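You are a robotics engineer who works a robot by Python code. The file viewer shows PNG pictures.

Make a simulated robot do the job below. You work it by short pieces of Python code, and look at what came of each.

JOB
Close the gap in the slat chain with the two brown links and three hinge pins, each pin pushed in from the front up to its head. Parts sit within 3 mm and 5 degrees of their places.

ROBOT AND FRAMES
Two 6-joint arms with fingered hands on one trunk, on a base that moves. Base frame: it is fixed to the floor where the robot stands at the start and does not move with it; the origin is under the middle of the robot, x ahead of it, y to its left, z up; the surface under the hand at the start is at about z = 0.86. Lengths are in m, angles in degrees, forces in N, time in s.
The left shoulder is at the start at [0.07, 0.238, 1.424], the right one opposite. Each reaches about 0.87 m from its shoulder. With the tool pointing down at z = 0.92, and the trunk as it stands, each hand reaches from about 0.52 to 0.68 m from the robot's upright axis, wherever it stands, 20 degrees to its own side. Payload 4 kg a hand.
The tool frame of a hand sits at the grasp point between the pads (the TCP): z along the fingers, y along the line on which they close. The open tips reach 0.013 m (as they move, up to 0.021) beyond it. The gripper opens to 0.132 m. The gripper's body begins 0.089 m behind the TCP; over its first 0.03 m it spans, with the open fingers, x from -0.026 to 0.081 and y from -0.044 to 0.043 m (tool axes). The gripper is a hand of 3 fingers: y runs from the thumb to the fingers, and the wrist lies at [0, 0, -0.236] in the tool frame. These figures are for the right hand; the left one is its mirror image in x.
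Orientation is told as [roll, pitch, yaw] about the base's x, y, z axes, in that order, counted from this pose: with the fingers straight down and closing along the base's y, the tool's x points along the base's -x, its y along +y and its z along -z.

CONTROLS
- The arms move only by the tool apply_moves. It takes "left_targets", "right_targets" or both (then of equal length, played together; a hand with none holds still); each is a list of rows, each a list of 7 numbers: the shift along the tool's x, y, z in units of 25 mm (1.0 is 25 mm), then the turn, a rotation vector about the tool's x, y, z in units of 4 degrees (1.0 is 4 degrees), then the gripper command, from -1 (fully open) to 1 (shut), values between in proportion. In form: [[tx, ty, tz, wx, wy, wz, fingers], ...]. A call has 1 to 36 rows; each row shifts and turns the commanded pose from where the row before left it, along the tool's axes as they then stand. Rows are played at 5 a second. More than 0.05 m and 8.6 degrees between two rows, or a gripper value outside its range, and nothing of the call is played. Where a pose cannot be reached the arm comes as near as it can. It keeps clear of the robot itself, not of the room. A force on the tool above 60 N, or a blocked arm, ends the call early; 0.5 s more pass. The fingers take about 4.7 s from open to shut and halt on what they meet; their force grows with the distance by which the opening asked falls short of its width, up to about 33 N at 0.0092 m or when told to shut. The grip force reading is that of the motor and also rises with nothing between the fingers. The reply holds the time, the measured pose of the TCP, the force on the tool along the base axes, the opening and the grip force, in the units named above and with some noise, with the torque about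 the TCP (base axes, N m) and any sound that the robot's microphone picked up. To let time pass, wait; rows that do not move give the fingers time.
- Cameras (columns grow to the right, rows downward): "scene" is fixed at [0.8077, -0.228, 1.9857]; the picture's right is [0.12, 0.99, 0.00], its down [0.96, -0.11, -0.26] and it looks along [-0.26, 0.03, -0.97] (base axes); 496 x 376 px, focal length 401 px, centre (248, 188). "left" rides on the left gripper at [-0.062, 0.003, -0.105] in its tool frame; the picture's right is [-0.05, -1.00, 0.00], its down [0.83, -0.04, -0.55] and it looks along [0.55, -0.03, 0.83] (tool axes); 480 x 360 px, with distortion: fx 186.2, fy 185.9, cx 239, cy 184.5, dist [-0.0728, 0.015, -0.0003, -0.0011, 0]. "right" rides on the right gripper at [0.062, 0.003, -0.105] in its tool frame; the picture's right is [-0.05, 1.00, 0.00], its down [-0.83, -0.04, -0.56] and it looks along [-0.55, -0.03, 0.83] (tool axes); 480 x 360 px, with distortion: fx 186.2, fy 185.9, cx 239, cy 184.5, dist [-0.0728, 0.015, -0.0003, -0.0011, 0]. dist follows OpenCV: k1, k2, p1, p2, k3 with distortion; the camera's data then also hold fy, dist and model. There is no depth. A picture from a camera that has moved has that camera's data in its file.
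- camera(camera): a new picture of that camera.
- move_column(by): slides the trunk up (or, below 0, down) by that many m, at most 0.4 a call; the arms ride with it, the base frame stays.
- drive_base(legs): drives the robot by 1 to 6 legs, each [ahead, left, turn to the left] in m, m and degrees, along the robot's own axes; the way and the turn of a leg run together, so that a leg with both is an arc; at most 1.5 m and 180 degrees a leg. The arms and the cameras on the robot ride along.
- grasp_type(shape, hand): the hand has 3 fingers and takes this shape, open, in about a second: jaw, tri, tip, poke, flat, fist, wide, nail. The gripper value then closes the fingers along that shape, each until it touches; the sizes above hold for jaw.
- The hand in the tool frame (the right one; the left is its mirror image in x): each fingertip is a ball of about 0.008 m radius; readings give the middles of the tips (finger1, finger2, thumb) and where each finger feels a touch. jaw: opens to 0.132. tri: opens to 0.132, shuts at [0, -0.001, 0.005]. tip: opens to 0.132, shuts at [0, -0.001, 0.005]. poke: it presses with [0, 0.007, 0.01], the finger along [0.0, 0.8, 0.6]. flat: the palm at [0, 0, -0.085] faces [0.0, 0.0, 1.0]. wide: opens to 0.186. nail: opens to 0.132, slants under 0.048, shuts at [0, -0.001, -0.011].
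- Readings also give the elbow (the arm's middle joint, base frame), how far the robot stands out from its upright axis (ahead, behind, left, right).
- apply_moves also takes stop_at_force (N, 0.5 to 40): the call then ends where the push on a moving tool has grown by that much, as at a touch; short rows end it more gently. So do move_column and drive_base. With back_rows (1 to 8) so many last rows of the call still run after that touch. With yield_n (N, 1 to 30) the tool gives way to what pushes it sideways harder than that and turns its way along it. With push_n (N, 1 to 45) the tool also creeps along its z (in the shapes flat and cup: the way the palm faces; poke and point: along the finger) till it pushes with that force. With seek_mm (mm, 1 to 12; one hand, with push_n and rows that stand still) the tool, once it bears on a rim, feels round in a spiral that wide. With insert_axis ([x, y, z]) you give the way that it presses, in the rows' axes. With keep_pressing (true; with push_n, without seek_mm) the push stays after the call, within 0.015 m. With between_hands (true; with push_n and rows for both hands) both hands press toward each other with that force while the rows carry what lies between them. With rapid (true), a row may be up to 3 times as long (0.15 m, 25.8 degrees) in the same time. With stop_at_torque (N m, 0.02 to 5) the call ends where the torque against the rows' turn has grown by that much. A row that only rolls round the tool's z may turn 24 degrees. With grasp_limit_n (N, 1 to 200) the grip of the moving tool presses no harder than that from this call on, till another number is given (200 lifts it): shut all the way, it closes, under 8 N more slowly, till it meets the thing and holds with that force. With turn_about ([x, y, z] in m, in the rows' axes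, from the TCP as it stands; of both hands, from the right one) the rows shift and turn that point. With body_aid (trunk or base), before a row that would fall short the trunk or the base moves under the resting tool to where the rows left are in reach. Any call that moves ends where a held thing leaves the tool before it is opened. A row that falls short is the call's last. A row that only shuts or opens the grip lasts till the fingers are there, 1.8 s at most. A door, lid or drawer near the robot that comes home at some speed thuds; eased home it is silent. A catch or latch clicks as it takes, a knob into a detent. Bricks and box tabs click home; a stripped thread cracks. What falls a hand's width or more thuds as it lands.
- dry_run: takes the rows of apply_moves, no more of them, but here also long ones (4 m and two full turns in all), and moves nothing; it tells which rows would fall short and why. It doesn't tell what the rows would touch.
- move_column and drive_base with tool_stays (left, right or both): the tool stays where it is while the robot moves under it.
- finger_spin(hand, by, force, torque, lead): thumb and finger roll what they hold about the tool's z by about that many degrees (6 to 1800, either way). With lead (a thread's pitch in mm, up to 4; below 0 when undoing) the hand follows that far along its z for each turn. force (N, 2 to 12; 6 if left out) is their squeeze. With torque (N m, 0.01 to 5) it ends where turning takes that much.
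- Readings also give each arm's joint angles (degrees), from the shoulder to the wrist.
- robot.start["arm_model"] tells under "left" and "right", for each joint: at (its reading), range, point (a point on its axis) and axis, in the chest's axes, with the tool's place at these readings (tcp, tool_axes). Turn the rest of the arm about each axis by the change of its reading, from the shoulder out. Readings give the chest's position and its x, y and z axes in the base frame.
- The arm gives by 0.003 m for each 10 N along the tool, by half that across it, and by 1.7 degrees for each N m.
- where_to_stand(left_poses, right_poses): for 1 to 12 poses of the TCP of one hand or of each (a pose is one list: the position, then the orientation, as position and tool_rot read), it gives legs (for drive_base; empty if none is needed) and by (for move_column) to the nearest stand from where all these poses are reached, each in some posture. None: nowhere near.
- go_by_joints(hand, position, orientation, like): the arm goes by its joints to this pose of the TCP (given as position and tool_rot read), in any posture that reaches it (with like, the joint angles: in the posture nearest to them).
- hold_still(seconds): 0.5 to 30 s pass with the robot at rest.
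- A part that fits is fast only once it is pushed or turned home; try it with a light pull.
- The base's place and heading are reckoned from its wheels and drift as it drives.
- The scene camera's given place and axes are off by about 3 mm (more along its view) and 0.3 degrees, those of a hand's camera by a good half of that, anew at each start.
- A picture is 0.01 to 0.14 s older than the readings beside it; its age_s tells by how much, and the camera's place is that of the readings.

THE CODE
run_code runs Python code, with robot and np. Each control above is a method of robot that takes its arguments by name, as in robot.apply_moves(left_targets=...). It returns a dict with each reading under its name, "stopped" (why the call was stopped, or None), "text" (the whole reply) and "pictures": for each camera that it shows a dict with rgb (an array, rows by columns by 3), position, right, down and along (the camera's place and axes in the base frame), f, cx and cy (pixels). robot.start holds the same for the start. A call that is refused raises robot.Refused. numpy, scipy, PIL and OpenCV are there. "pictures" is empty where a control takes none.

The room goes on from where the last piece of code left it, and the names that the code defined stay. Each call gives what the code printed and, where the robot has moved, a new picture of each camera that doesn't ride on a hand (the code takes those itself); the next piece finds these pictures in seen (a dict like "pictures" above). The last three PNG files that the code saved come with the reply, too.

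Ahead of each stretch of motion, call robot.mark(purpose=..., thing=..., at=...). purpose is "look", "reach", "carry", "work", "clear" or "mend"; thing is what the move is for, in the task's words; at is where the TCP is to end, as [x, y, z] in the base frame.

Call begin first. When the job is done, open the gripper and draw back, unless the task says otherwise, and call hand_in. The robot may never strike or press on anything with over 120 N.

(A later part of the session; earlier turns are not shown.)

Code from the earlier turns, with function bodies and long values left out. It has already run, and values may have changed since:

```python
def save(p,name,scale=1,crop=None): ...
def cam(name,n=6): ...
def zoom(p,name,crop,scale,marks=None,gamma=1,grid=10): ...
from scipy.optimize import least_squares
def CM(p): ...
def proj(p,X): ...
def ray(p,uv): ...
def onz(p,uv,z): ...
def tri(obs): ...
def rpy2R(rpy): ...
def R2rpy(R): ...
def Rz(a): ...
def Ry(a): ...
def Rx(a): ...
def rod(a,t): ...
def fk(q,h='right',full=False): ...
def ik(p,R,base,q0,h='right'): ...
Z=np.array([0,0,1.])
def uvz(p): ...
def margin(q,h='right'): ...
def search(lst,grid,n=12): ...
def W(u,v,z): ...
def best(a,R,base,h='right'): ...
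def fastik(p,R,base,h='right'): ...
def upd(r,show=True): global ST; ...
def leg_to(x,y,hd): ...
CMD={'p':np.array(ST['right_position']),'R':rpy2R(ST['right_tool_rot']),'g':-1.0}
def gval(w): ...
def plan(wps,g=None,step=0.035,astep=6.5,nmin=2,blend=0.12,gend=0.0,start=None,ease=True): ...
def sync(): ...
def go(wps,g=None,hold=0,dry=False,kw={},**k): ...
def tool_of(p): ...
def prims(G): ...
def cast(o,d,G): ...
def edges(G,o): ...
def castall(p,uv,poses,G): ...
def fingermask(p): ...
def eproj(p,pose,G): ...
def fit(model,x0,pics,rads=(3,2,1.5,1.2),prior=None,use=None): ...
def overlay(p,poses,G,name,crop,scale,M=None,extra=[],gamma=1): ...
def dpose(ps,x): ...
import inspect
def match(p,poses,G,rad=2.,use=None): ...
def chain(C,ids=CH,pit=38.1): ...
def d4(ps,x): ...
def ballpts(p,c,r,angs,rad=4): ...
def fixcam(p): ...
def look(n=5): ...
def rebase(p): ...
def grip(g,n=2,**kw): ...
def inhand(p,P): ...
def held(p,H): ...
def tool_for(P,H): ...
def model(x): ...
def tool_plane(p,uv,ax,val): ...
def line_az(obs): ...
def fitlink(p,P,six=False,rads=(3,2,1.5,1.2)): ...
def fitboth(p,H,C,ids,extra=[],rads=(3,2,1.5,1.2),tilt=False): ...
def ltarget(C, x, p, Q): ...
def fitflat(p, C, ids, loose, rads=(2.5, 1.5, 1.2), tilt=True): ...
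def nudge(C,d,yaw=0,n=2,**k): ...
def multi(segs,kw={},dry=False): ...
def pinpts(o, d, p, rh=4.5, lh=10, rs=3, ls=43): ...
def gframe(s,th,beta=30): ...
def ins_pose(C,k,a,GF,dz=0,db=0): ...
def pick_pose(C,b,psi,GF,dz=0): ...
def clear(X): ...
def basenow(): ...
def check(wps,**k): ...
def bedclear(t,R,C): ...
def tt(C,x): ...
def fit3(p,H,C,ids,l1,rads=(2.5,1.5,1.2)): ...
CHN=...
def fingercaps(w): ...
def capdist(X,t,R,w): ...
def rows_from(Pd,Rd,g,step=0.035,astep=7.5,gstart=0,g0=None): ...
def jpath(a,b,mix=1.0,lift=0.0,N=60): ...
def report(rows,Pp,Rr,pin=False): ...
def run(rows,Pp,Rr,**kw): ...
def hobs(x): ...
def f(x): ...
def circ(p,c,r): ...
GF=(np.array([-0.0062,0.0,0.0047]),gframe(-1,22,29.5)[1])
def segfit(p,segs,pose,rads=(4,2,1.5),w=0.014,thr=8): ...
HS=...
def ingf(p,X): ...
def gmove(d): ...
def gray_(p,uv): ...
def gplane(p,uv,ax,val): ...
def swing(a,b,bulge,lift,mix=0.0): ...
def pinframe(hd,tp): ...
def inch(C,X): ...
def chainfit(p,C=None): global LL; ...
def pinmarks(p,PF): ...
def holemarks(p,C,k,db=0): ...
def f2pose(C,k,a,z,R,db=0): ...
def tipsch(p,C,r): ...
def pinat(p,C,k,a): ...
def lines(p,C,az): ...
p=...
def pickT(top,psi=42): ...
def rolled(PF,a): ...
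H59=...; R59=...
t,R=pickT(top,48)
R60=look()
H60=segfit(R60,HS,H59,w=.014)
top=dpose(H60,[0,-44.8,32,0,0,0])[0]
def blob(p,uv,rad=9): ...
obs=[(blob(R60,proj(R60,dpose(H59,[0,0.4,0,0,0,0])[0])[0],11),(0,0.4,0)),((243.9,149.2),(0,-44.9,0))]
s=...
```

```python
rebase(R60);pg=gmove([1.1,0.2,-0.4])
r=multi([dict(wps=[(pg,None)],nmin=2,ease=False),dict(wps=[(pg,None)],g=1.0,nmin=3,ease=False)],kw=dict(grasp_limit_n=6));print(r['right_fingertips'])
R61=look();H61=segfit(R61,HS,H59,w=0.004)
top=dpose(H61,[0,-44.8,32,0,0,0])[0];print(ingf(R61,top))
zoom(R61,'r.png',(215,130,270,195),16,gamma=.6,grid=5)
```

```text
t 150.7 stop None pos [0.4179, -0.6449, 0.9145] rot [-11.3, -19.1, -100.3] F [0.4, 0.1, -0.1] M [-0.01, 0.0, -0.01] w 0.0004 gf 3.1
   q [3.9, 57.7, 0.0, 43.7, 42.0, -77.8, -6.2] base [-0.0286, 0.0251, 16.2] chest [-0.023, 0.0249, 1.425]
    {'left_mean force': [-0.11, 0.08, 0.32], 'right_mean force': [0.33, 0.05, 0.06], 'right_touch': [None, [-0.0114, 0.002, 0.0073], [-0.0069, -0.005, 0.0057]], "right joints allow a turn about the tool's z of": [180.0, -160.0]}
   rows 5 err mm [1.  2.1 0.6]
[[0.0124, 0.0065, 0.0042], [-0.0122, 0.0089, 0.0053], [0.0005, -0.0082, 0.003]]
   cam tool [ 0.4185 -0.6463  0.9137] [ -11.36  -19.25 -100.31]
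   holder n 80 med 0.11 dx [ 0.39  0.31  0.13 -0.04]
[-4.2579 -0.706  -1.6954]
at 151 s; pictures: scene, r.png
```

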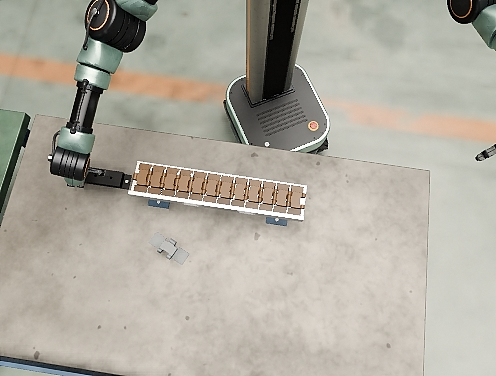

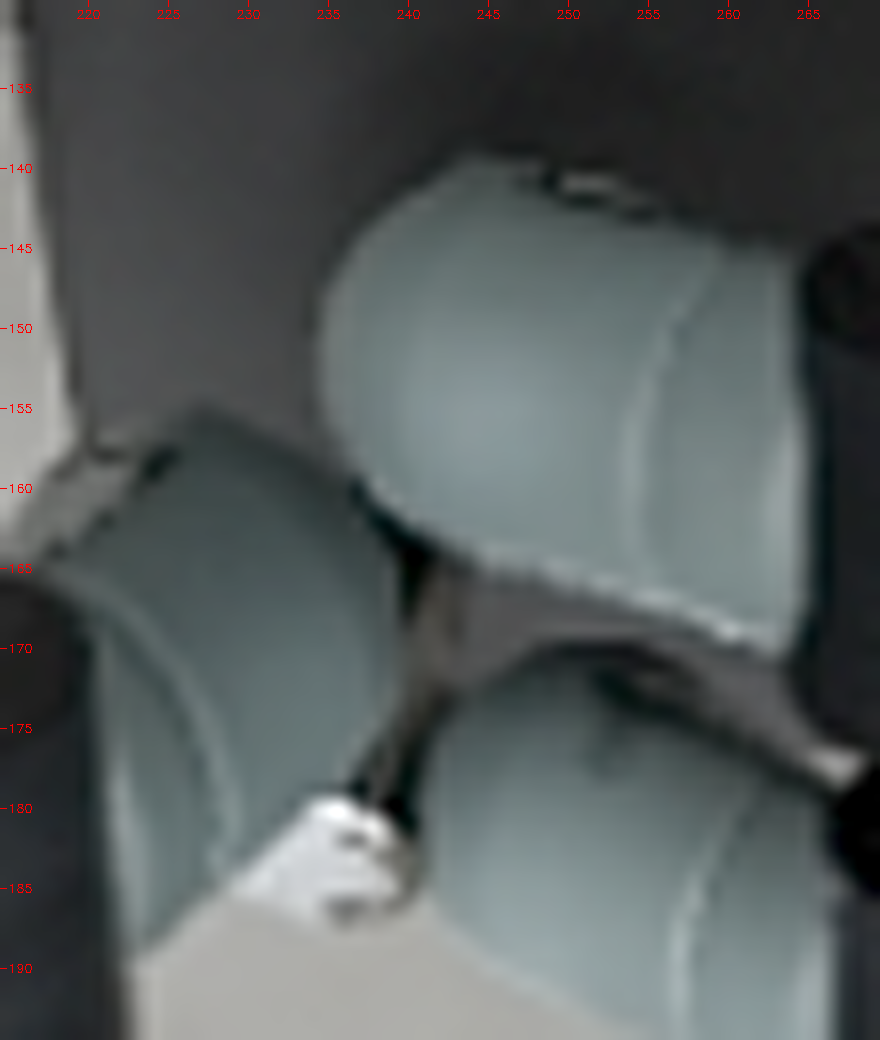

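```python
rebase(R61);p0=CMD['p'];pg=gmove([0.0,0.0,-1.4])
robot.mark(purpose='mend',thing='third hinge pin',at=[float(a) for a in pg])
r=multi([dict(wps=[(p0,None)],g=gval(0.013),nmin=1,ease=False),dict(wps=[(pg,None)],nmin=2,ease=False)])
R62=look();H62=segfit(R62,HS,H61,w=0.013)
top=dpose(H62,[0,-44.8,32,0,0,0])[0];print(ingf(R62,top))
zoom(R62,'r.png',(215,130,270,195),16,gamma=.6,grid=5,marks=pinpts(top-[0,0,.01],-Z,R62,rh=4.75,ls=22))
print(blob(R60,(244,95.5),11),blob(R61,(244,96),11),blob(R62,(244,95),11))
```

```text
t 152.4 stop None pos [0.4187, -0.6453, 0.9139] rot [-11.4, -19.1, -100.3] F [-0.1, 0.4, -0.3] M [-0.03, 0.04, 0.02] w 0.0119 gf 0.0
   q [3.8, 57.7, 0.0, 43.6, 42.1, -77.6, -6.3] base [-0.0286, 0.0251, 16.2] chest [-0.023, 0.0248, 1.425]
    {"right joints allow a turn about the tool's z of": [180.0, -160.0]}
   rows 3 err mm [1.1 2.  0.2]
   cam tool [ 0.4182 -0.6458  0.9146] [ -11.3  -19.3 -100.3]
   holder n 81 med 0.13 dx [0.18 1.17 1.34 0.06]
[-4.7196 -1.0006 -0.6555]
[243.9364  95.507 ] [243.7796  97.2926] [244.7083  96.1458]
at 152 s; pictures: scene, r.png
```

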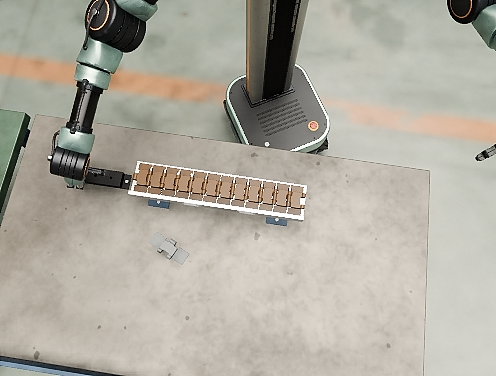

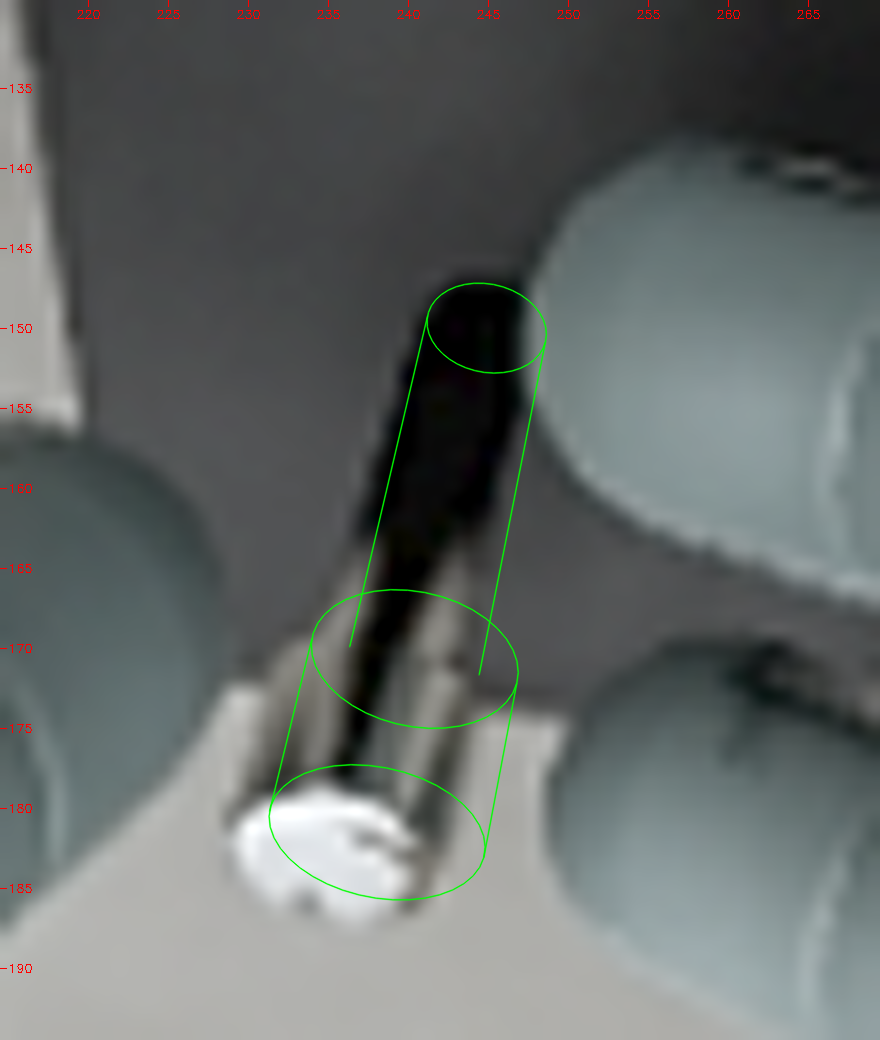

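```python
p=look('R63')
R63=p
print(p['t'], CMD['p'], CMD.get('g'))
print(gplane(p,(235.3,182.9),0,-4.7), gplane(p,(237.5,181.8),0,-4.7))
zoom(p,'z63',(205,150,270,215),12,marks=[(235.3,182.9),(237.5,181.8)])
import inspect
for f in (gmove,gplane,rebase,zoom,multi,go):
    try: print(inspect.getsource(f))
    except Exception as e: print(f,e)
```

```text
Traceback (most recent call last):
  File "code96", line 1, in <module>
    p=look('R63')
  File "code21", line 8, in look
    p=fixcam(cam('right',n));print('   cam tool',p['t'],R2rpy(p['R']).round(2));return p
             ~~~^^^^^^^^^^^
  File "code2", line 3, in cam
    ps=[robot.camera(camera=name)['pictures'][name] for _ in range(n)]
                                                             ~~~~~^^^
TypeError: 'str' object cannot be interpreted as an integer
at 152 s; pictures: none, as the robot has not moved
```

```python
p=look(4)
R63=p
print(p['t'], CMD)
print(gplane(p,(235.3,182.9),0,-4.7), gplane(p,(237.5,181.8),0,-4.7))
zoom(p,'z63',(205,150,270,215),12,marks=[(235.3,182.9),(237.5,181.8)])
print(gmove([0,0.8,-1.7])-CMD['p'])
print(GF)
```

```text
cam tool [ 0.4182 -0.6458  0.9146] [ -11.3  -19.3 -100.3]
[ 0.4182 -0.6458  0.9146] {'p': array([ 0.4176, -0.6473,  0.9137]), 'R': array([[ 0.169 ,  0.9529, -0.2517],
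       [ 0.9289, -0.2394, -0.2827],
       [-0.3296, -0.186 , -0.9256]]), 'g': 0.803030303030303}
[-4.7    -0.0176 -3.2236] [-4.7    -0.7692 -1.0855]
Traceback (most recent call last):
  File "code97", line 5, in <module>
    zoom(p,'z63',(205,150,270,215),12,marks=[(235.3,182.9),(237.5,181.8)])
    ~~~~^^^^^^^^^^^^^^^^^^^^^^^^^^^^^^^^^^^^^^^^^^^^^^^^^^^^^^^^^^^^^^^^^^
  File "code2", line 22, in zoom
    Image.fromarray(im).save(name)
    ~~~~~~~~~~~~~~~~~~~~~~~~^^^^^^
ValueError: unknown file extension:
at 152 s; pictures: none, as the robot has not moved
```

```python
zoom(p,'z63.png',(205,150,270,215),12,marks=[(235.3,182.9),(237.5,181.8)])
print(gmove([0,0.8,-1.7])-CMD['p'])
print(GF)
zoom(p,'z63b.png',(120,60,360,300),4)
```

```text
[-0.0017 -0.0007  0.    ]
(array([-0.0062,  0.    ,  0.0047]), array([[ 0.326 ,  0.4924,  0.807 ],
       [ 0.1845, -0.8704,  0.4566],
       [ 0.9272, -0.    , -0.3746]]))
at 152 s; pictures: z63.png, z63b.png
```

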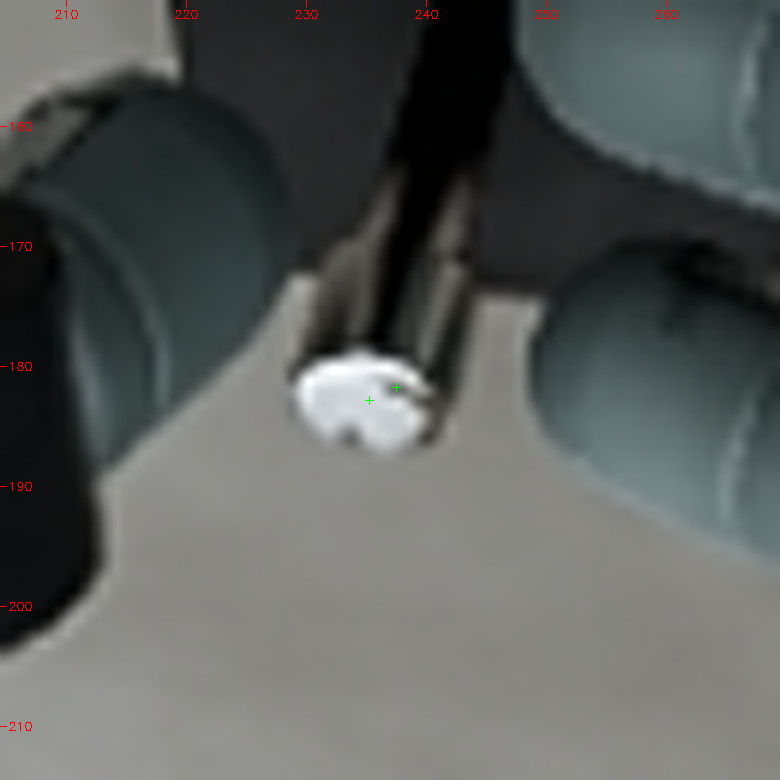

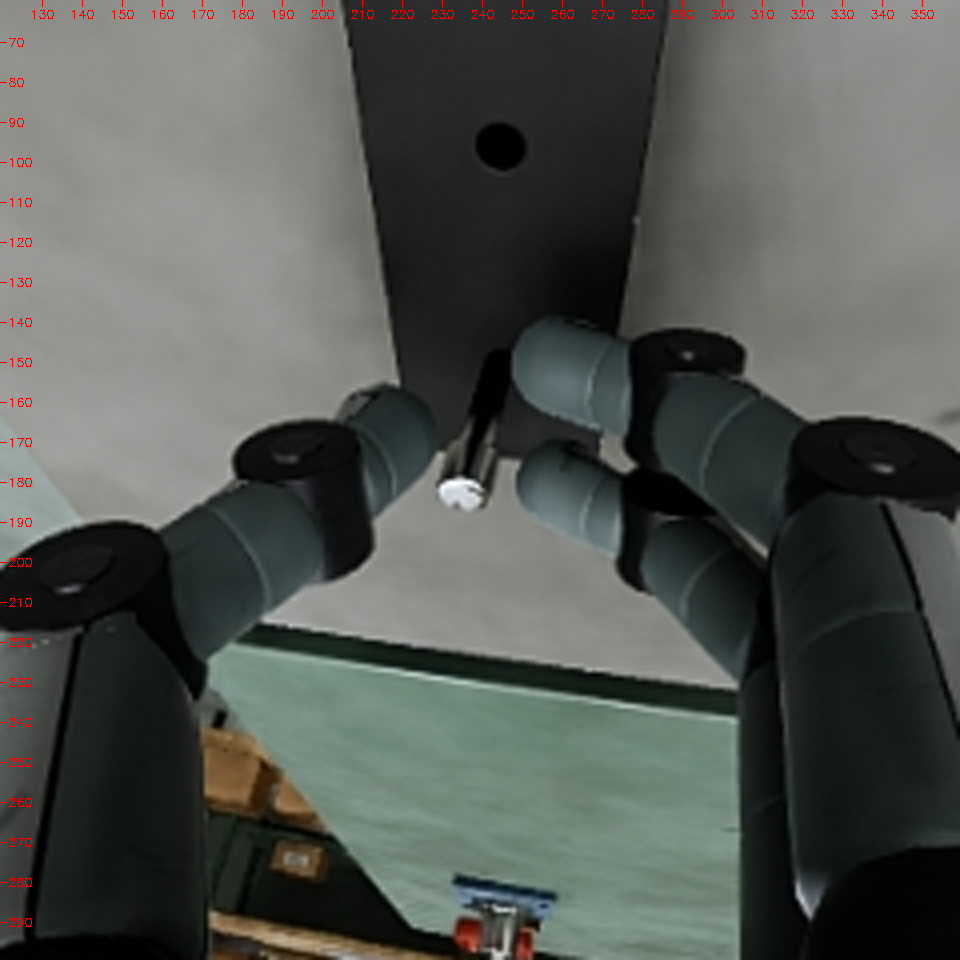

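```python
rebase(p)
pg=gmove([0,0.85,-2.3])
robot.mark(purpose="reach",thing="third hinge pin",at=[float(x) for x in pg])
r=multi([dict(wps=[(pg,None)],nmin=2,ease=False)])
p=look(4);R64=p
zoom(p,'z64.png',(205,150,270,215),12,marks=[(237.5,181.8)])
```

```text
t 152.9 stop None pos [0.4165, -0.6473, 0.914] rot [-11.4, -19.1, -100.3] F [-0.3, 0.6, -0.1] M [-0.01, -0.01, 0.05] w 0.0119 gf 0.1
   q [3.4, 57.9, 0.0, 43.6, 42.4, -77.5, -6.3] base [-0.0286, 0.0251, 16.2] chest [-0.0231, 0.0248, 1.425]
    {"right joints allow a turn about the tool's z of": [180.0, -160.0]}
   rows 2 err mm [ 0.5 -0.4 -0.6]
   cam tool [ 0.4158 -0.648   0.9134] [ -11.38  -19.27 -100.3 ]
at 153 s; pictures: scene, z64.png
```

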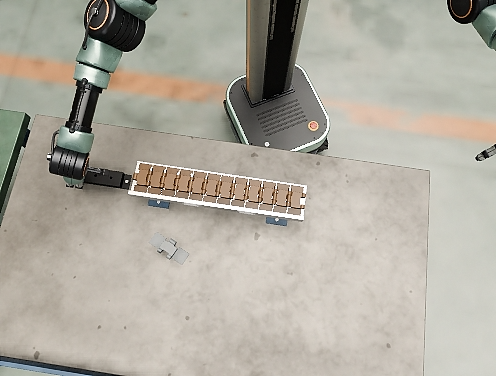

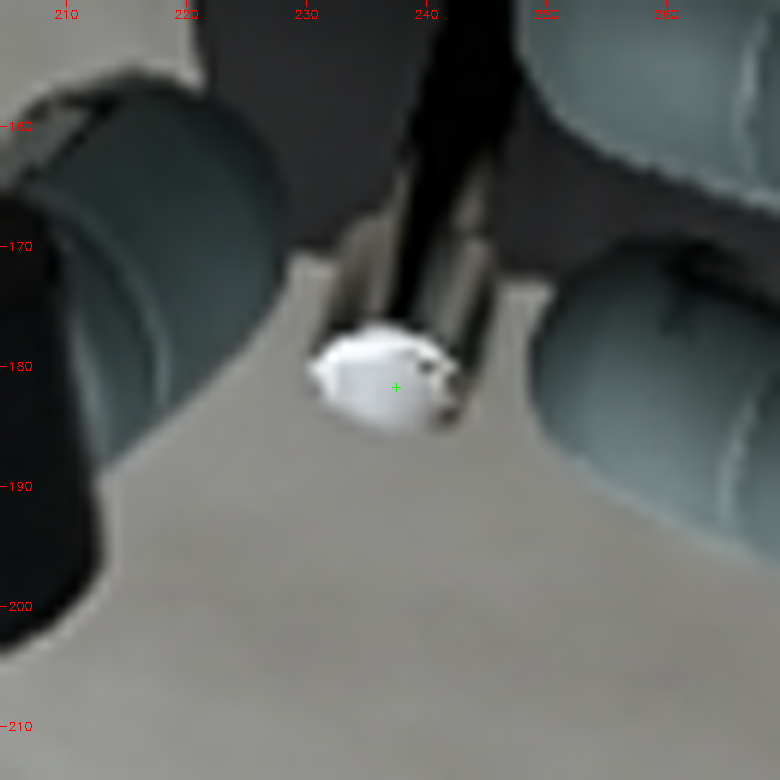

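```python
print(gplane(p,(236.8,181.2),0,-4.7))
rebase(p)
r=multi([dict(wps=[(CMD['p'].copy(),None)],g=1.0,nmin=3,ease=False)],kw=dict(grasp_limit_n=6.5))
p=look(4);R65=p
zoom(p,'z65.png',(205,140,270,205),12,marks=[(237.5,181.8)])
```

```text
[-4.7    -0.0827 -0.7647]
t 154.6 stop None pos [0.417, -0.6472, 0.9141] rot [-11.3, -19.1, -100.3] F [-0.1, 1.1, 0.2] M [-0.05, 0.01, -0.02] w 0.0004 gf 2.3
   q [3.4, 57.9, 0.0, 43.7, 42.4, -77.5, -6.3] base [-0.0286, 0.0251, 16.2] chest [-0.0229, 0.0249, 1.425]
    {'left_mean force': [-0.05, -0.07, -0.01], 'right_mean force': [0.33, 0.1, 0.16], 'right_touch': [None, [-0.0102, 0.004, 0.0068], [-0.0051, -0.004, 0.0047]], "right joints allow a turn about the tool's z of": [180.0, -160.0]}
   rows 3 err mm [1.2 0.8 0.7]
   cam tool [ 0.4162 -0.6479  0.9135] [ -11.35  -19.28 -100.28]
at 155 s; pictures: scene, z65.png
```

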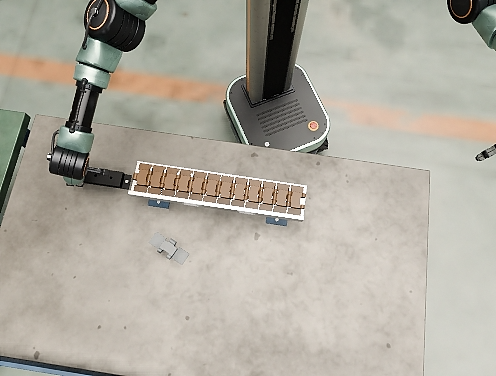

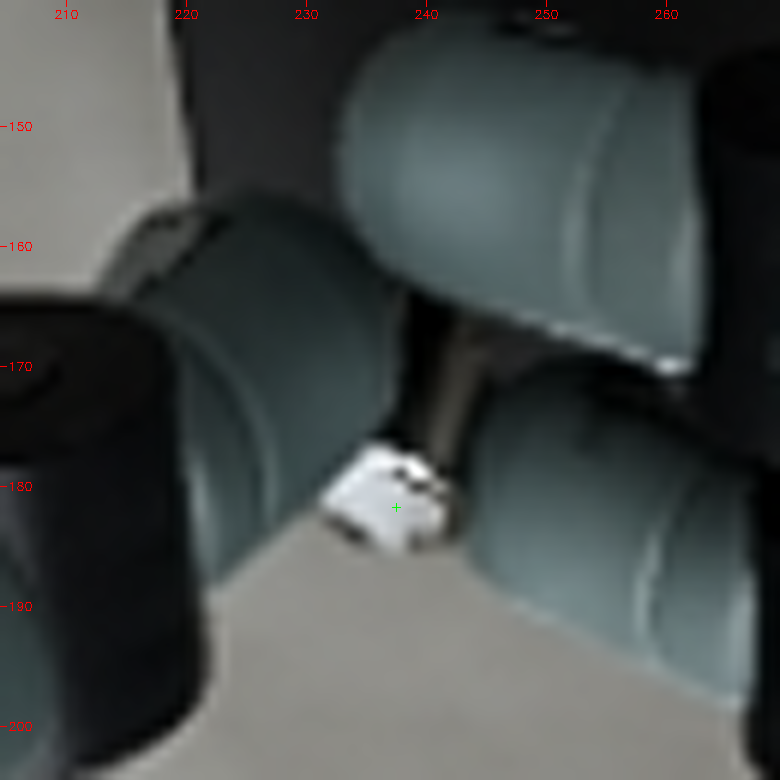

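```python
rr=robot.camera(camera='right')
print({k:v for k,v in rr.items() if k not in('pictures',)})
print(r['text'])
```

```text
{'stopped': None, 'text': 'taken', 'taken': ''}
time_s: 154.6
left_position: [0.5377, 0.4329, 1.0984]
left_tool_rot: [0.0, 0.1, 16.1]
left_ft_force: [-0.3, -0.4, -0.9]
left_mean force: [-0.05, -0.07, -0.01]
left_moment: [0.01, -0.01, -0.01]
left_gripper_width: 0.1317
left_gripper_force: 0.0
left_shape: jaw
left_fingertips: [[-0.0112, 0.0743, 0.0053], [0.0123, 0.0752, 0.0051], [-0.0004, -0.0746, 0.0043]]
left_joint angles: [53.6, 0.1, 0.0, 56.0, 0.0, -109.6, 90.0]
left_elbow: [0.2371, 0.35, 1.2566]
right_position: [0.417, -0.6472, 0.9141]
right_tool_rot: [-11.3, -19.1, -100.3]
right_ft_force: [-0.1, 1.1, 0.2]
right_mean force: [0.33, 0.1, 0.16]
right_moment: [-0.05, 0.01, -0.02]
right_gripper_width: 0.0004
right_gripper_force: 2.3
right_shape: jaw
right_fingertips: [[0.0117, 0.005, 0.0046], [-0.0122, 0.0103, 0.0054], [-0.0001, -0.0088, 0.0037]]
right_touch: [-, [-0.0102, 0.004, 0.0068], [-0.0051, -0.004, 0.0047]]
right_joint angles: [3.4, 57.9, 0.0, 43.7, 42.4, -77.5, -6.3]
right_elbow: [0.2183, -0.4313, 1.2559]
right joints allow a turn about the tool's z of: [180.0, -160.0]
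trunk travel left (down, up): [-0.87, 0.07]
robot x, y, heading: [-0.0286, 0.0251, 16.2]
stands out: [0.744, 0.25, 0.32, 0.806]
chest position: [-0.0229, 0.0249, 1.425]
chest axes: [[0.9615, 0.2749, -0.0027], [-0.2749, 0.9615, 0.0014], [0.003, -0.0006, 1.0]]
at 155 s; pictures: none, as the robot has not moved
```

```python
rebase(p)
pl=CMD['p']+np.array([0.0005,0.0003,0.012])
robot.mark(purpose="carry",thing="third hinge pin",at=[0.47,-0.25,0.945])
r=go([(pl,None)],step=0.006)
p=look(4);R66=p
print(r['right_fingertips'])
zoom(p,'z66.png',(205,120,270,205),10,marks=[(237.5,181.8)])
```

```text
t 156.0 stop None pos [0.4163, -0.6482, 0.9263] rot [-11.4, -19.4, -100.3] F [0.8, 0.1, 0.5] M [0.02, 0.03, -0.02] w 0.0 gf 2.9
   q [0.7, 59.9, 0.0, 47.1, 45.1, -78.8, -4.7] base [-0.0286, 0.0251, 16.2] chest [-0.023, 0.0247, 1.425]
    {'right_touch': [None, [-0.0101, 0.0046, 0.0079], [-0.004, -0.0043, 0.0046]], "right joints allow a turn about the tool's z of": [170.0, -160.0]}
   rows 5 err mm [-0.4 -0.6  0.8]
   cam tool [ 0.4159 -0.6473  0.926 ] [ -11.41  -19.3  -100.32]
[[0.0117, 0.005, 0.0046], [-0.0122, 0.0103, 0.0054], [-0.0001, -0.0088, 0.0037]]
at 156 s; pictures: scene, z66.png
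```

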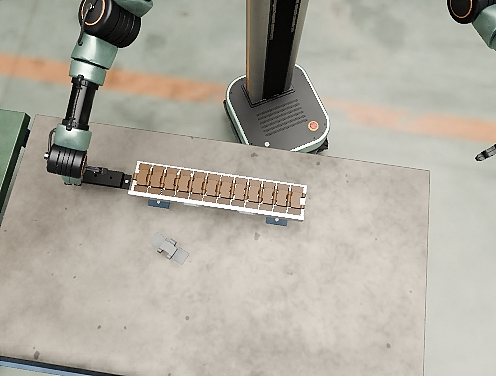

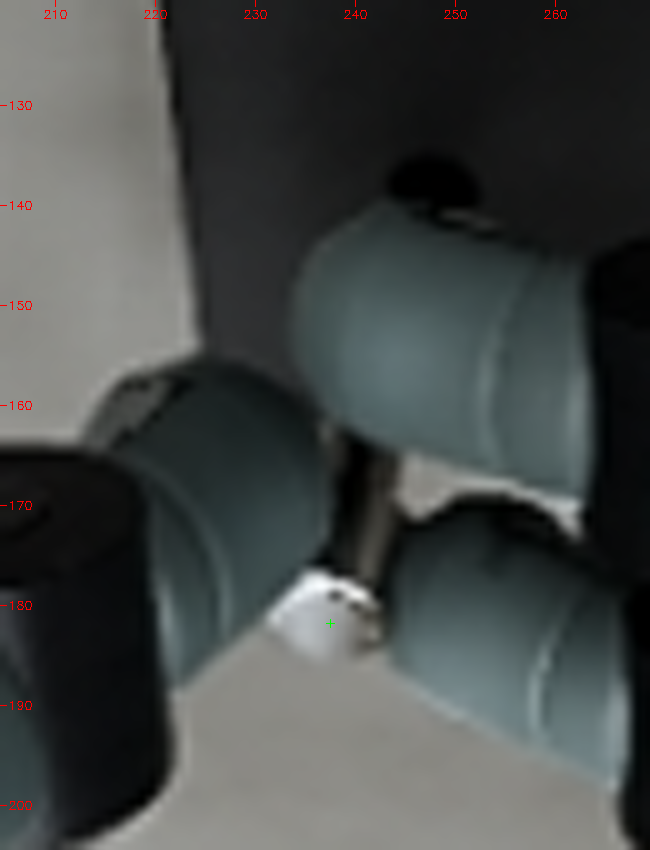

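```python
names=[k for k,v in globals().items() if isinstance(v,dict) and 'right_fingertips' in v]
for k in names:
    v=globals()[k];print(k,v['time_s'],v['right_gripper_force'],v['right_gripper_width'],v['right_fingertips'],v.get('right_touch'))
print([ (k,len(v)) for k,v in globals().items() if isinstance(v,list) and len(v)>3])
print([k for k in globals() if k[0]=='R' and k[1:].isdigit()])
```

```text
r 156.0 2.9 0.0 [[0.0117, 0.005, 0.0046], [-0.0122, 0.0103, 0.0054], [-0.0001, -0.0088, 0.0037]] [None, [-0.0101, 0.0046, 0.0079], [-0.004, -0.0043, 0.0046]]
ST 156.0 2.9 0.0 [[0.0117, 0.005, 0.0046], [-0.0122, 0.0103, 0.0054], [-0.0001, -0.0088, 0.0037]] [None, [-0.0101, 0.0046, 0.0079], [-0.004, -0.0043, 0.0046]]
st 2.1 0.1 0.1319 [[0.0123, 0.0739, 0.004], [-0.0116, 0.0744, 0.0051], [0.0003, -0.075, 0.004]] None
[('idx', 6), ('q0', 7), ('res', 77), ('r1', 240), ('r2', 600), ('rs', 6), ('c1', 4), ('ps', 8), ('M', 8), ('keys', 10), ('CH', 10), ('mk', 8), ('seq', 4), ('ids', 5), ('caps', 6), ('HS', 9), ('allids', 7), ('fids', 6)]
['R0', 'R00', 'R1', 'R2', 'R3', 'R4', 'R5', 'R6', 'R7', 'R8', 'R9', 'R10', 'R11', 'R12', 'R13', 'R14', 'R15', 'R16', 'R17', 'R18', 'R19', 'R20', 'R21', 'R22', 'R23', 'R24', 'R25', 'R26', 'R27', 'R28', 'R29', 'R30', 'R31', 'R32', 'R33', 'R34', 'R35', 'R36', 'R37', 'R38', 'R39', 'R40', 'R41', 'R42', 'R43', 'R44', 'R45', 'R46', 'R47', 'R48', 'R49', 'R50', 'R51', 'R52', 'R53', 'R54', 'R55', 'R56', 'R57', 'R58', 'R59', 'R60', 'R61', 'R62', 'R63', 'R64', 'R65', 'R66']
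at 156 s; pictures: none, as the robot has not moved
```

```python
from PIL import Image, ImageDraw
ims=[]
ks=list(range(36,67))
W=55;Hh=75;S=4
sheet=Image.new('RGB',(W*S*7,Hh*S*5))
for i,k in enumerate(ks):
    q=globals()['R%d'%k]
    if not isinstance(q,dict): continue
    a=np.clip(np.asarray(q['rgb'],float)[120:120+Hh,212:212+W],0,255)
    a=(255*(a/255)**0.7).astype(np.uint8)
    im=Image.fromarray(a).resize((W*S,Hh*S),Image.BICUBIC)
    ImageDraw.Draw(im).text((2,2),'R%d'%k,fill=(255,0,0))
    sheet.paste(im,((i%7)*W*S,(i//7)*Hh*S))
sheet.save('sheet.png')
```

```text
at 156 s; pictures: sheet.png
```

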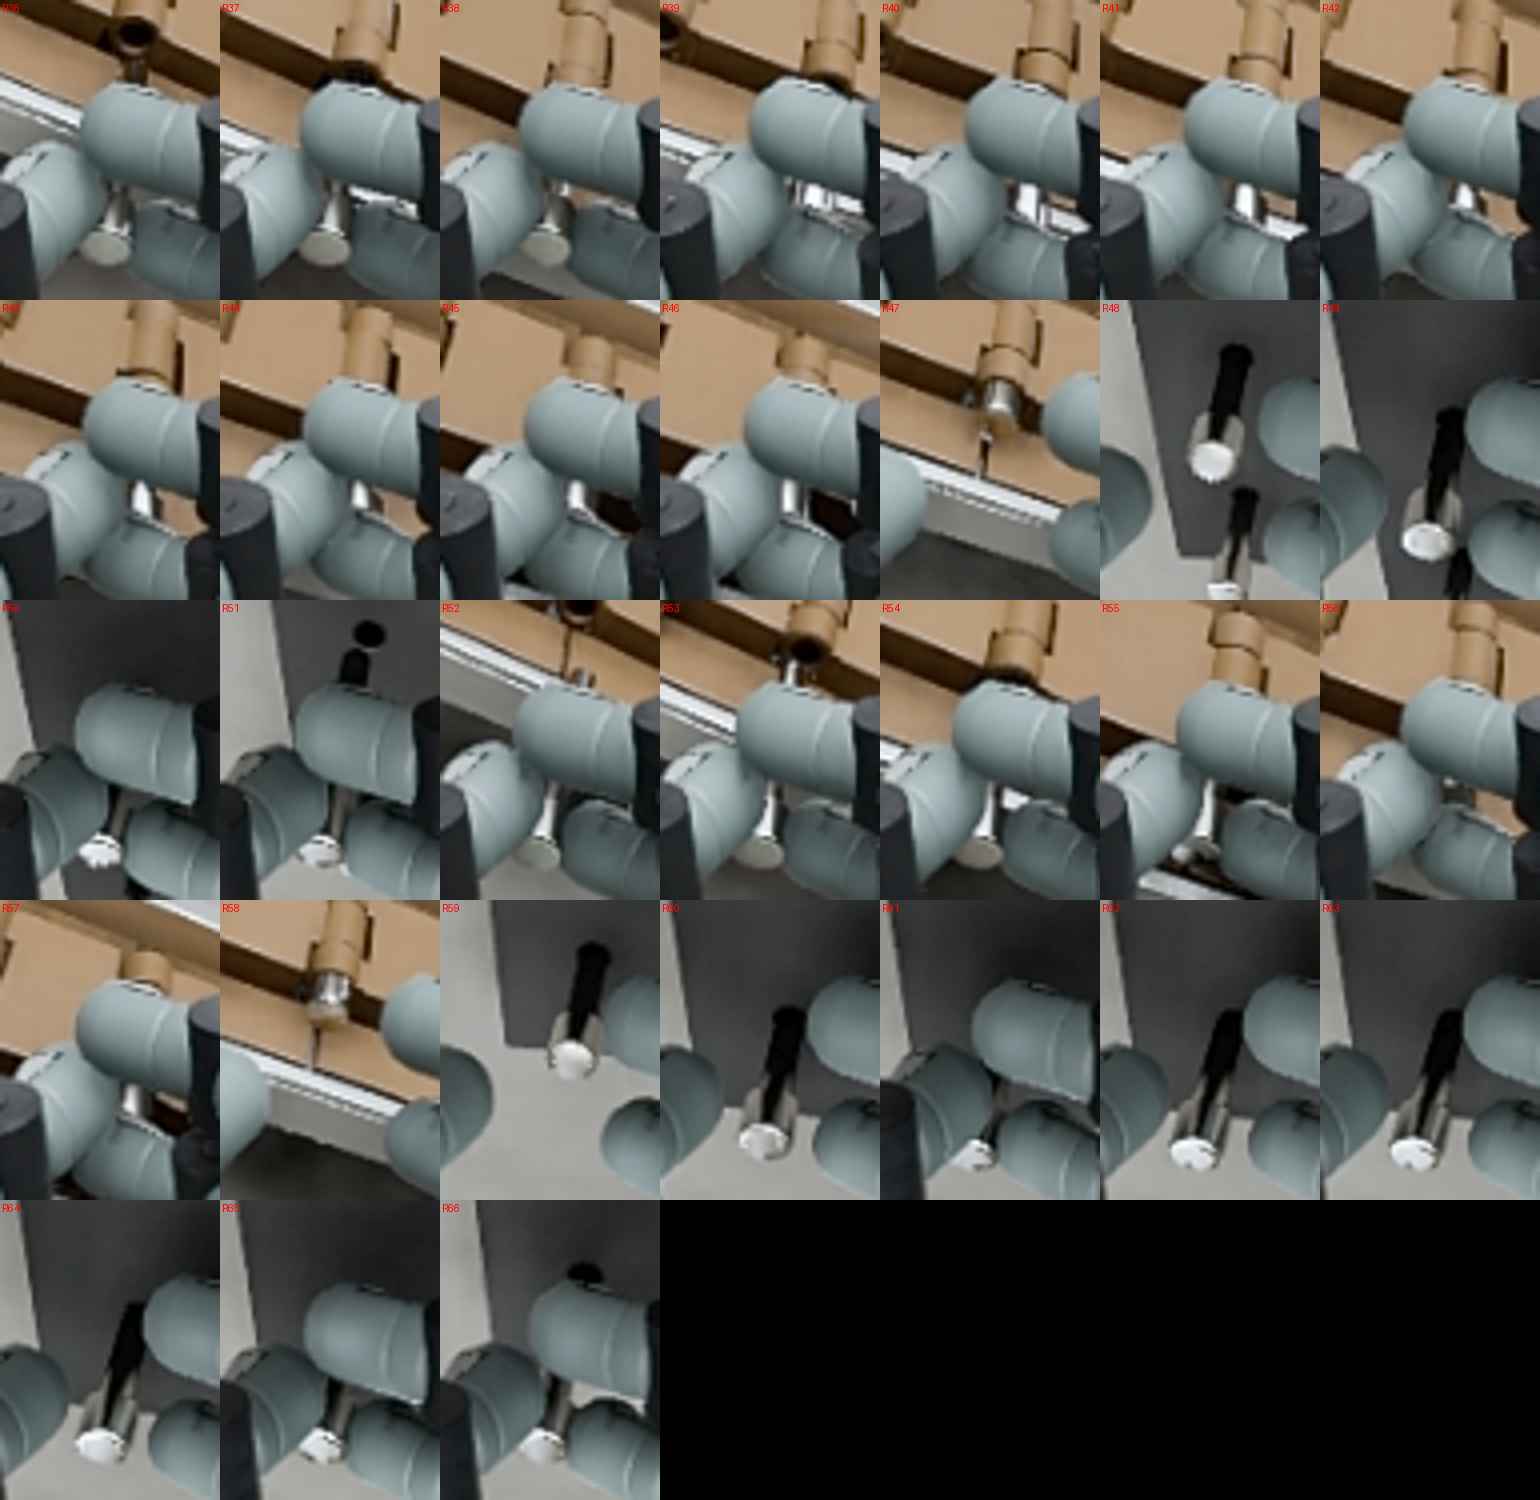

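```python
r=multi([dict(wps=[(CMD['p']+np.array([0,0,0.002]),None)],g=1.0,nmin=3,ease=False)],kw=dict(grasp_limit_n=7.5))
p=look(4);R67=p
print(r['right_fingertips'])
zoom(p,'z67.png',(205,120,270,205),10,marks=[(237.5,181.8)])
```

```text
t 156.7 stop None pos [0.4169, -0.647, 0.9291] rot [-11.3, -19.2, -100.3] F [0.1, 0.4, -0.7] M [-0.01, -0.02, 0.0] w 0.0 gf 3.3
   q [0.3, 60.2, 0.0, 47.6, 45.6, -78.9, -4.5] base [-0.0286, 0.0251, 16.2] chest [-0.0232, 0.0247, 1.425]
    {'right_touch': [None, [-0.0102, 0.0039, 0.0066], [-0.0054, -0.0053, 0.0043]], "right joints allow a turn about the tool's z of": [170.0, -160.0]}
   rows 3 err mm [0.2 0.6 1.6]
   cam tool [ 0.4157 -0.6473  0.9276] [ -11.3   -19.29 -100.39]
[[0.0117, 0.005, 0.0046], [-0.0117, 0.0091, 0.0061], [-0.0001, -0.0088, 0.0037]]
at 157 s; pictures: scene, z67.png
```

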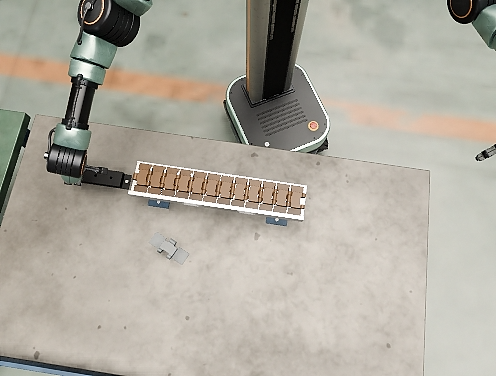

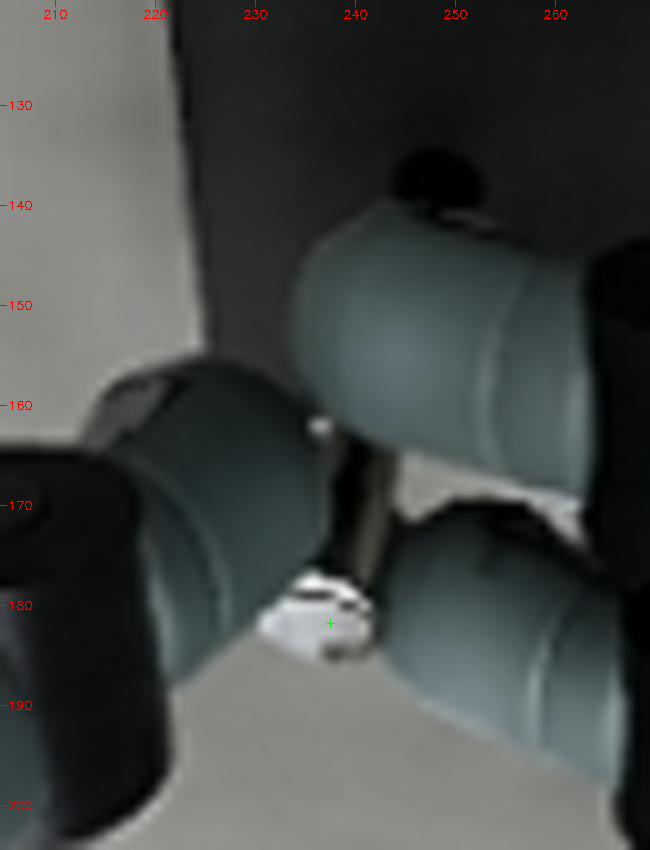

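```python
rebase(p)
r=go([(CMD['p']+np.array([0.0008,0.0003,0.016]),None)],step=0.006)
p=look(4);R68=p
print(r['right_fingertips'])
zoom(p,'z68.png',(220,115,270,195),12,gamma=0.6)
```

```text
t 158.0 stop None pos [0.4164, -0.6461, 0.9451] rot [-11.3, -19.2, -100.3] F [-0.7, 0.5, -0.4] M [0.02, 0.01, -0.04] w 0.0 gf 3.5
   q [-3.4, 63.2, 0.0, 51.8, 49.6, -80.2, -2.2] base [-0.0286, 0.0251, 16.2] chest [-0.0231, 0.0247, 1.425]
    {'right_touch': [None, [-0.0102, 0.0045, 0.006], [-0.0045, -0.0042, 0.0056]], "right joints allow a turn about the tool's z of": [170.0, -170.0]}
   rows 5 err mm [-0.1  0.9  1.5]
   cam tool [ 0.4159 -0.6466  0.9443] [ -11.26  -19.37 -100.27]
[[0.0117, 0.005, 0.0046], [-0.0117, 0.0091, 0.0061], [-0.0001, -0.0088, 0.0037]]
at 158 s; pictures: scene, z68.png
```

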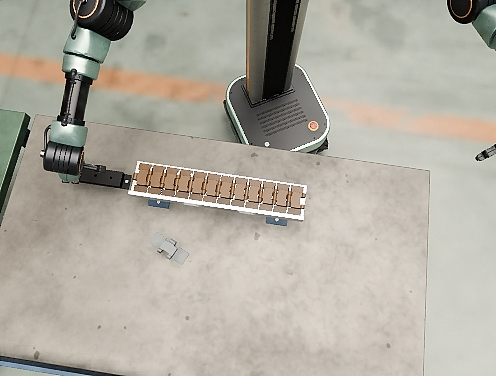

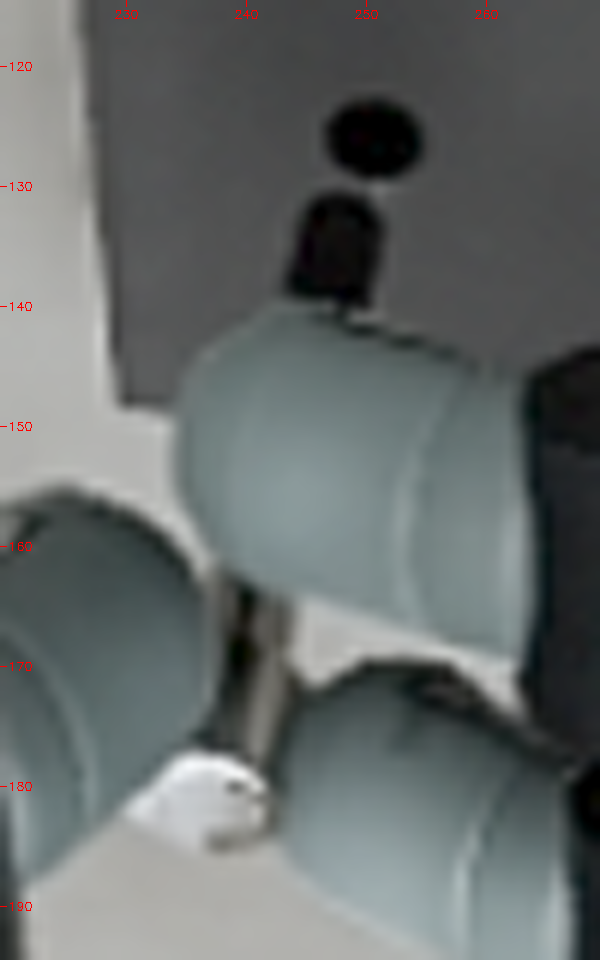

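```python
hd=gplane(p,(236.0,181.4),0,-4.3);tp=gplane(p,(247.6,133.9),0,45.3)
print(hd,tp)
PF=pinframe(hd,tp+np.array([0,-0.8,-3.0]))
rebase(p)
pre=ins_pose(CHN,0,-47,PF,4)
print(pre[0],R2rpy(pre[1]))
plans={}
for bulge,lift in [(-0.04,0.015),(-0.05,0.01),(-0.05,0.0),(-0.07,0.0),(-0.03,0.005)]:
    PR=rows_from(*swing((CMD['p'],CMD['R']),pre,bulge,lift),1.0,astep=6,step=.022)
    print('----',bulge,lift)
    plans[(bulge,lift)]=PR
    print(report(*PR,pin=True))
```

```text
[-4.3     0.1323 -1.8394] [45.3     0.2459  1.0237]
[ 0.4269 -0.2353  0.9526] [  50.8573   53.8871 -137.8296]
---- -0.04 0.015
   margins [17, 16, 14, 11, 8, 4, 1, -1, -1, 1, 6, 12, 17, 19, 19, 19, 19, 19, 19, 20, 20, 21, 22, 23, 24, 22]
   tip in chain [[0, -404, -37], [-8, -390, -34], [-23, -358, -27], [-35, -323, -19], [-44, -285, -12], [-50, -245, -6], [-54, -207, 0], [-55, -171, 4], [-55, -136, 8], [-54, -102, 11], [-52, -68, 13], [-49, -34, 15], [-47, -5, 16]]
   body clear 39
    25 every row is in reach
True
---- -0.05 0.01
   margins [17, 16, 14, 11, 7, 4, 0, -1, 0, 2, 8, 13, 18, 18, 18, 18, 18, 18, 19, 19, 20, 21, 22, 23, 24, 22]
   tip in chain [[0, -404, -37], [-10, -390, -35], [-26, -359, -29], [-41, -325, -23], [-52, -287, -17], [-60, -248, -11], [-64, -209, -5], [-65, -172, -1], [-64, -137, 4], [-61, -103, 7], [-57, -69, 11], [-52, -34, 14], [-47, -5, 16]]
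   body clear 37
    25 every row is in reach
True
---- -0.05 0.0
   margins [17, 16, 14, 12, 9, 7, 5, 5, 6, 9, 14, 18, 20, 19, 19, 19, 19, 19, 19, 20, 20, 21, 22, 23, 24, 22]
   tip in chain [[0, -404, -37], [-10, -390, -36], [-27, -359, -33], [-41, -325, -30], [-52, -287, -25], [-60, -247, -20], [-64, -209, -15], [-65, -172, -10], [-64, -137, -5], [-61, -102, 0], [-57, -69, 6], [-52, -34, 11], [-47, -5, 15]]
   body clear 31
    25 every row is in reach
True
---- -0.07 0.0
   margins [17, 16, 14, 11, 7, 3, 0, -1, 0, 4, 10, 16, 16, 16, 16, 16, 16, 17, 17, 18, 19, 20, 21, 23, 24, 22]
   tip in chain [[0, -404, -37], [-12, -391, -36], [-33, -361, -33], [-52, -329, -30], [-67, -293, -26], [-78, -253, -21], [-83, -213, -16], [-84, -176, -11], [-81, -140, -5], [-76, -104, 0], [-67, -70, 6], [-57, -35, 11], [-48, -5, 15]]
   body clear 32
    25 every row is in reach
True
---- -0.03 0.005
   margins [17, 16, 15, 12, 10, 8, 7, 7, 8, 11, 14, 18, 22, 22, 21, 21, 21, 21, 21, 21, 21, 22, 23, 23, 24, 22]
   tip in chain [[0, -404, -37], [-7, -389, -35], [-19, -357, -31], [-28, -321, -26], [-36, -282, -20], [-41, -243, -15], [-44, -205, -10], [-46, -169, -5], [-47, -135, 0], [-47, -101, 4], [-47, -67, 8], [-47, -34, 12], [-46, -5, 15]]
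   body clear 32
    25 every row is in reach
True
at 158 s; pictures: scene
```

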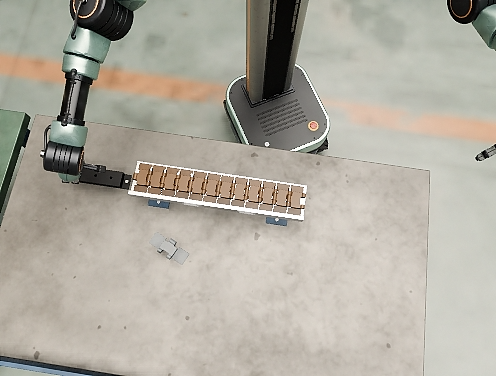

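```python
PR=plans[(-0.05,0.0)]
robot.mark(purpose="carry",thing="third hinge pin",at=[float(x) for x in pre[0]])
r=run(*PR)
p=look(4);R69=p
print(r['right_fingertips'])
C,links,ps,M=chainfit(p)
print(C[0],R2rpy(C[1]) )
zoom(p,'z69.png',(220,110,270,195),12,gamma=0.7)
zoom(p,'z69b.png',(120,20,360,260),4)
```

```text
t 163.5 stop None pos [0.4283, -0.2349, 0.955] rot [50.2, 53.9, -138.6] F [-0.5, 0.0, 0.4] M [0.0, -0.03, -0.03] w 0.0 gf 3.2
   q [-41.1, 7.0, 0.0, 114.4, -69.6, -32.1, 147.4] base [-0.0286, 0.0251, 16.2] chest [-0.024, 0.0275, 1.4248]
    {'right_touch': [None, [-0.0105, 0.0042, 0.0063], [-0.0056, -0.0048, 0.0052]], "right joints allow a turn about the tool's z of": [20.0, -320.0]}
   err mm [1.4 0.4 2.4]
   cam tool [ 0.4288 -0.2356  0.9539] [  50.08   53.81 -138.74]
[[0.0111, 0.0059, 0.0042], [-0.0117, 0.0091, 0.0061], [-0.0001, -0.0088, 0.0037]]
   fit n 655 rms 0.38 med 0.22
   chain dx [ 1.13 -1.32 -1.25  0.08 -0.    0.  ] links [[0.0, -19.23, -1.85], [0.41, 18.78, -0.94]]
[ 0.5211 -0.2655  0.9287] [-180.        0.      164.7823]
at 163 s; pictures: scene, z69.png, z69b.png
```

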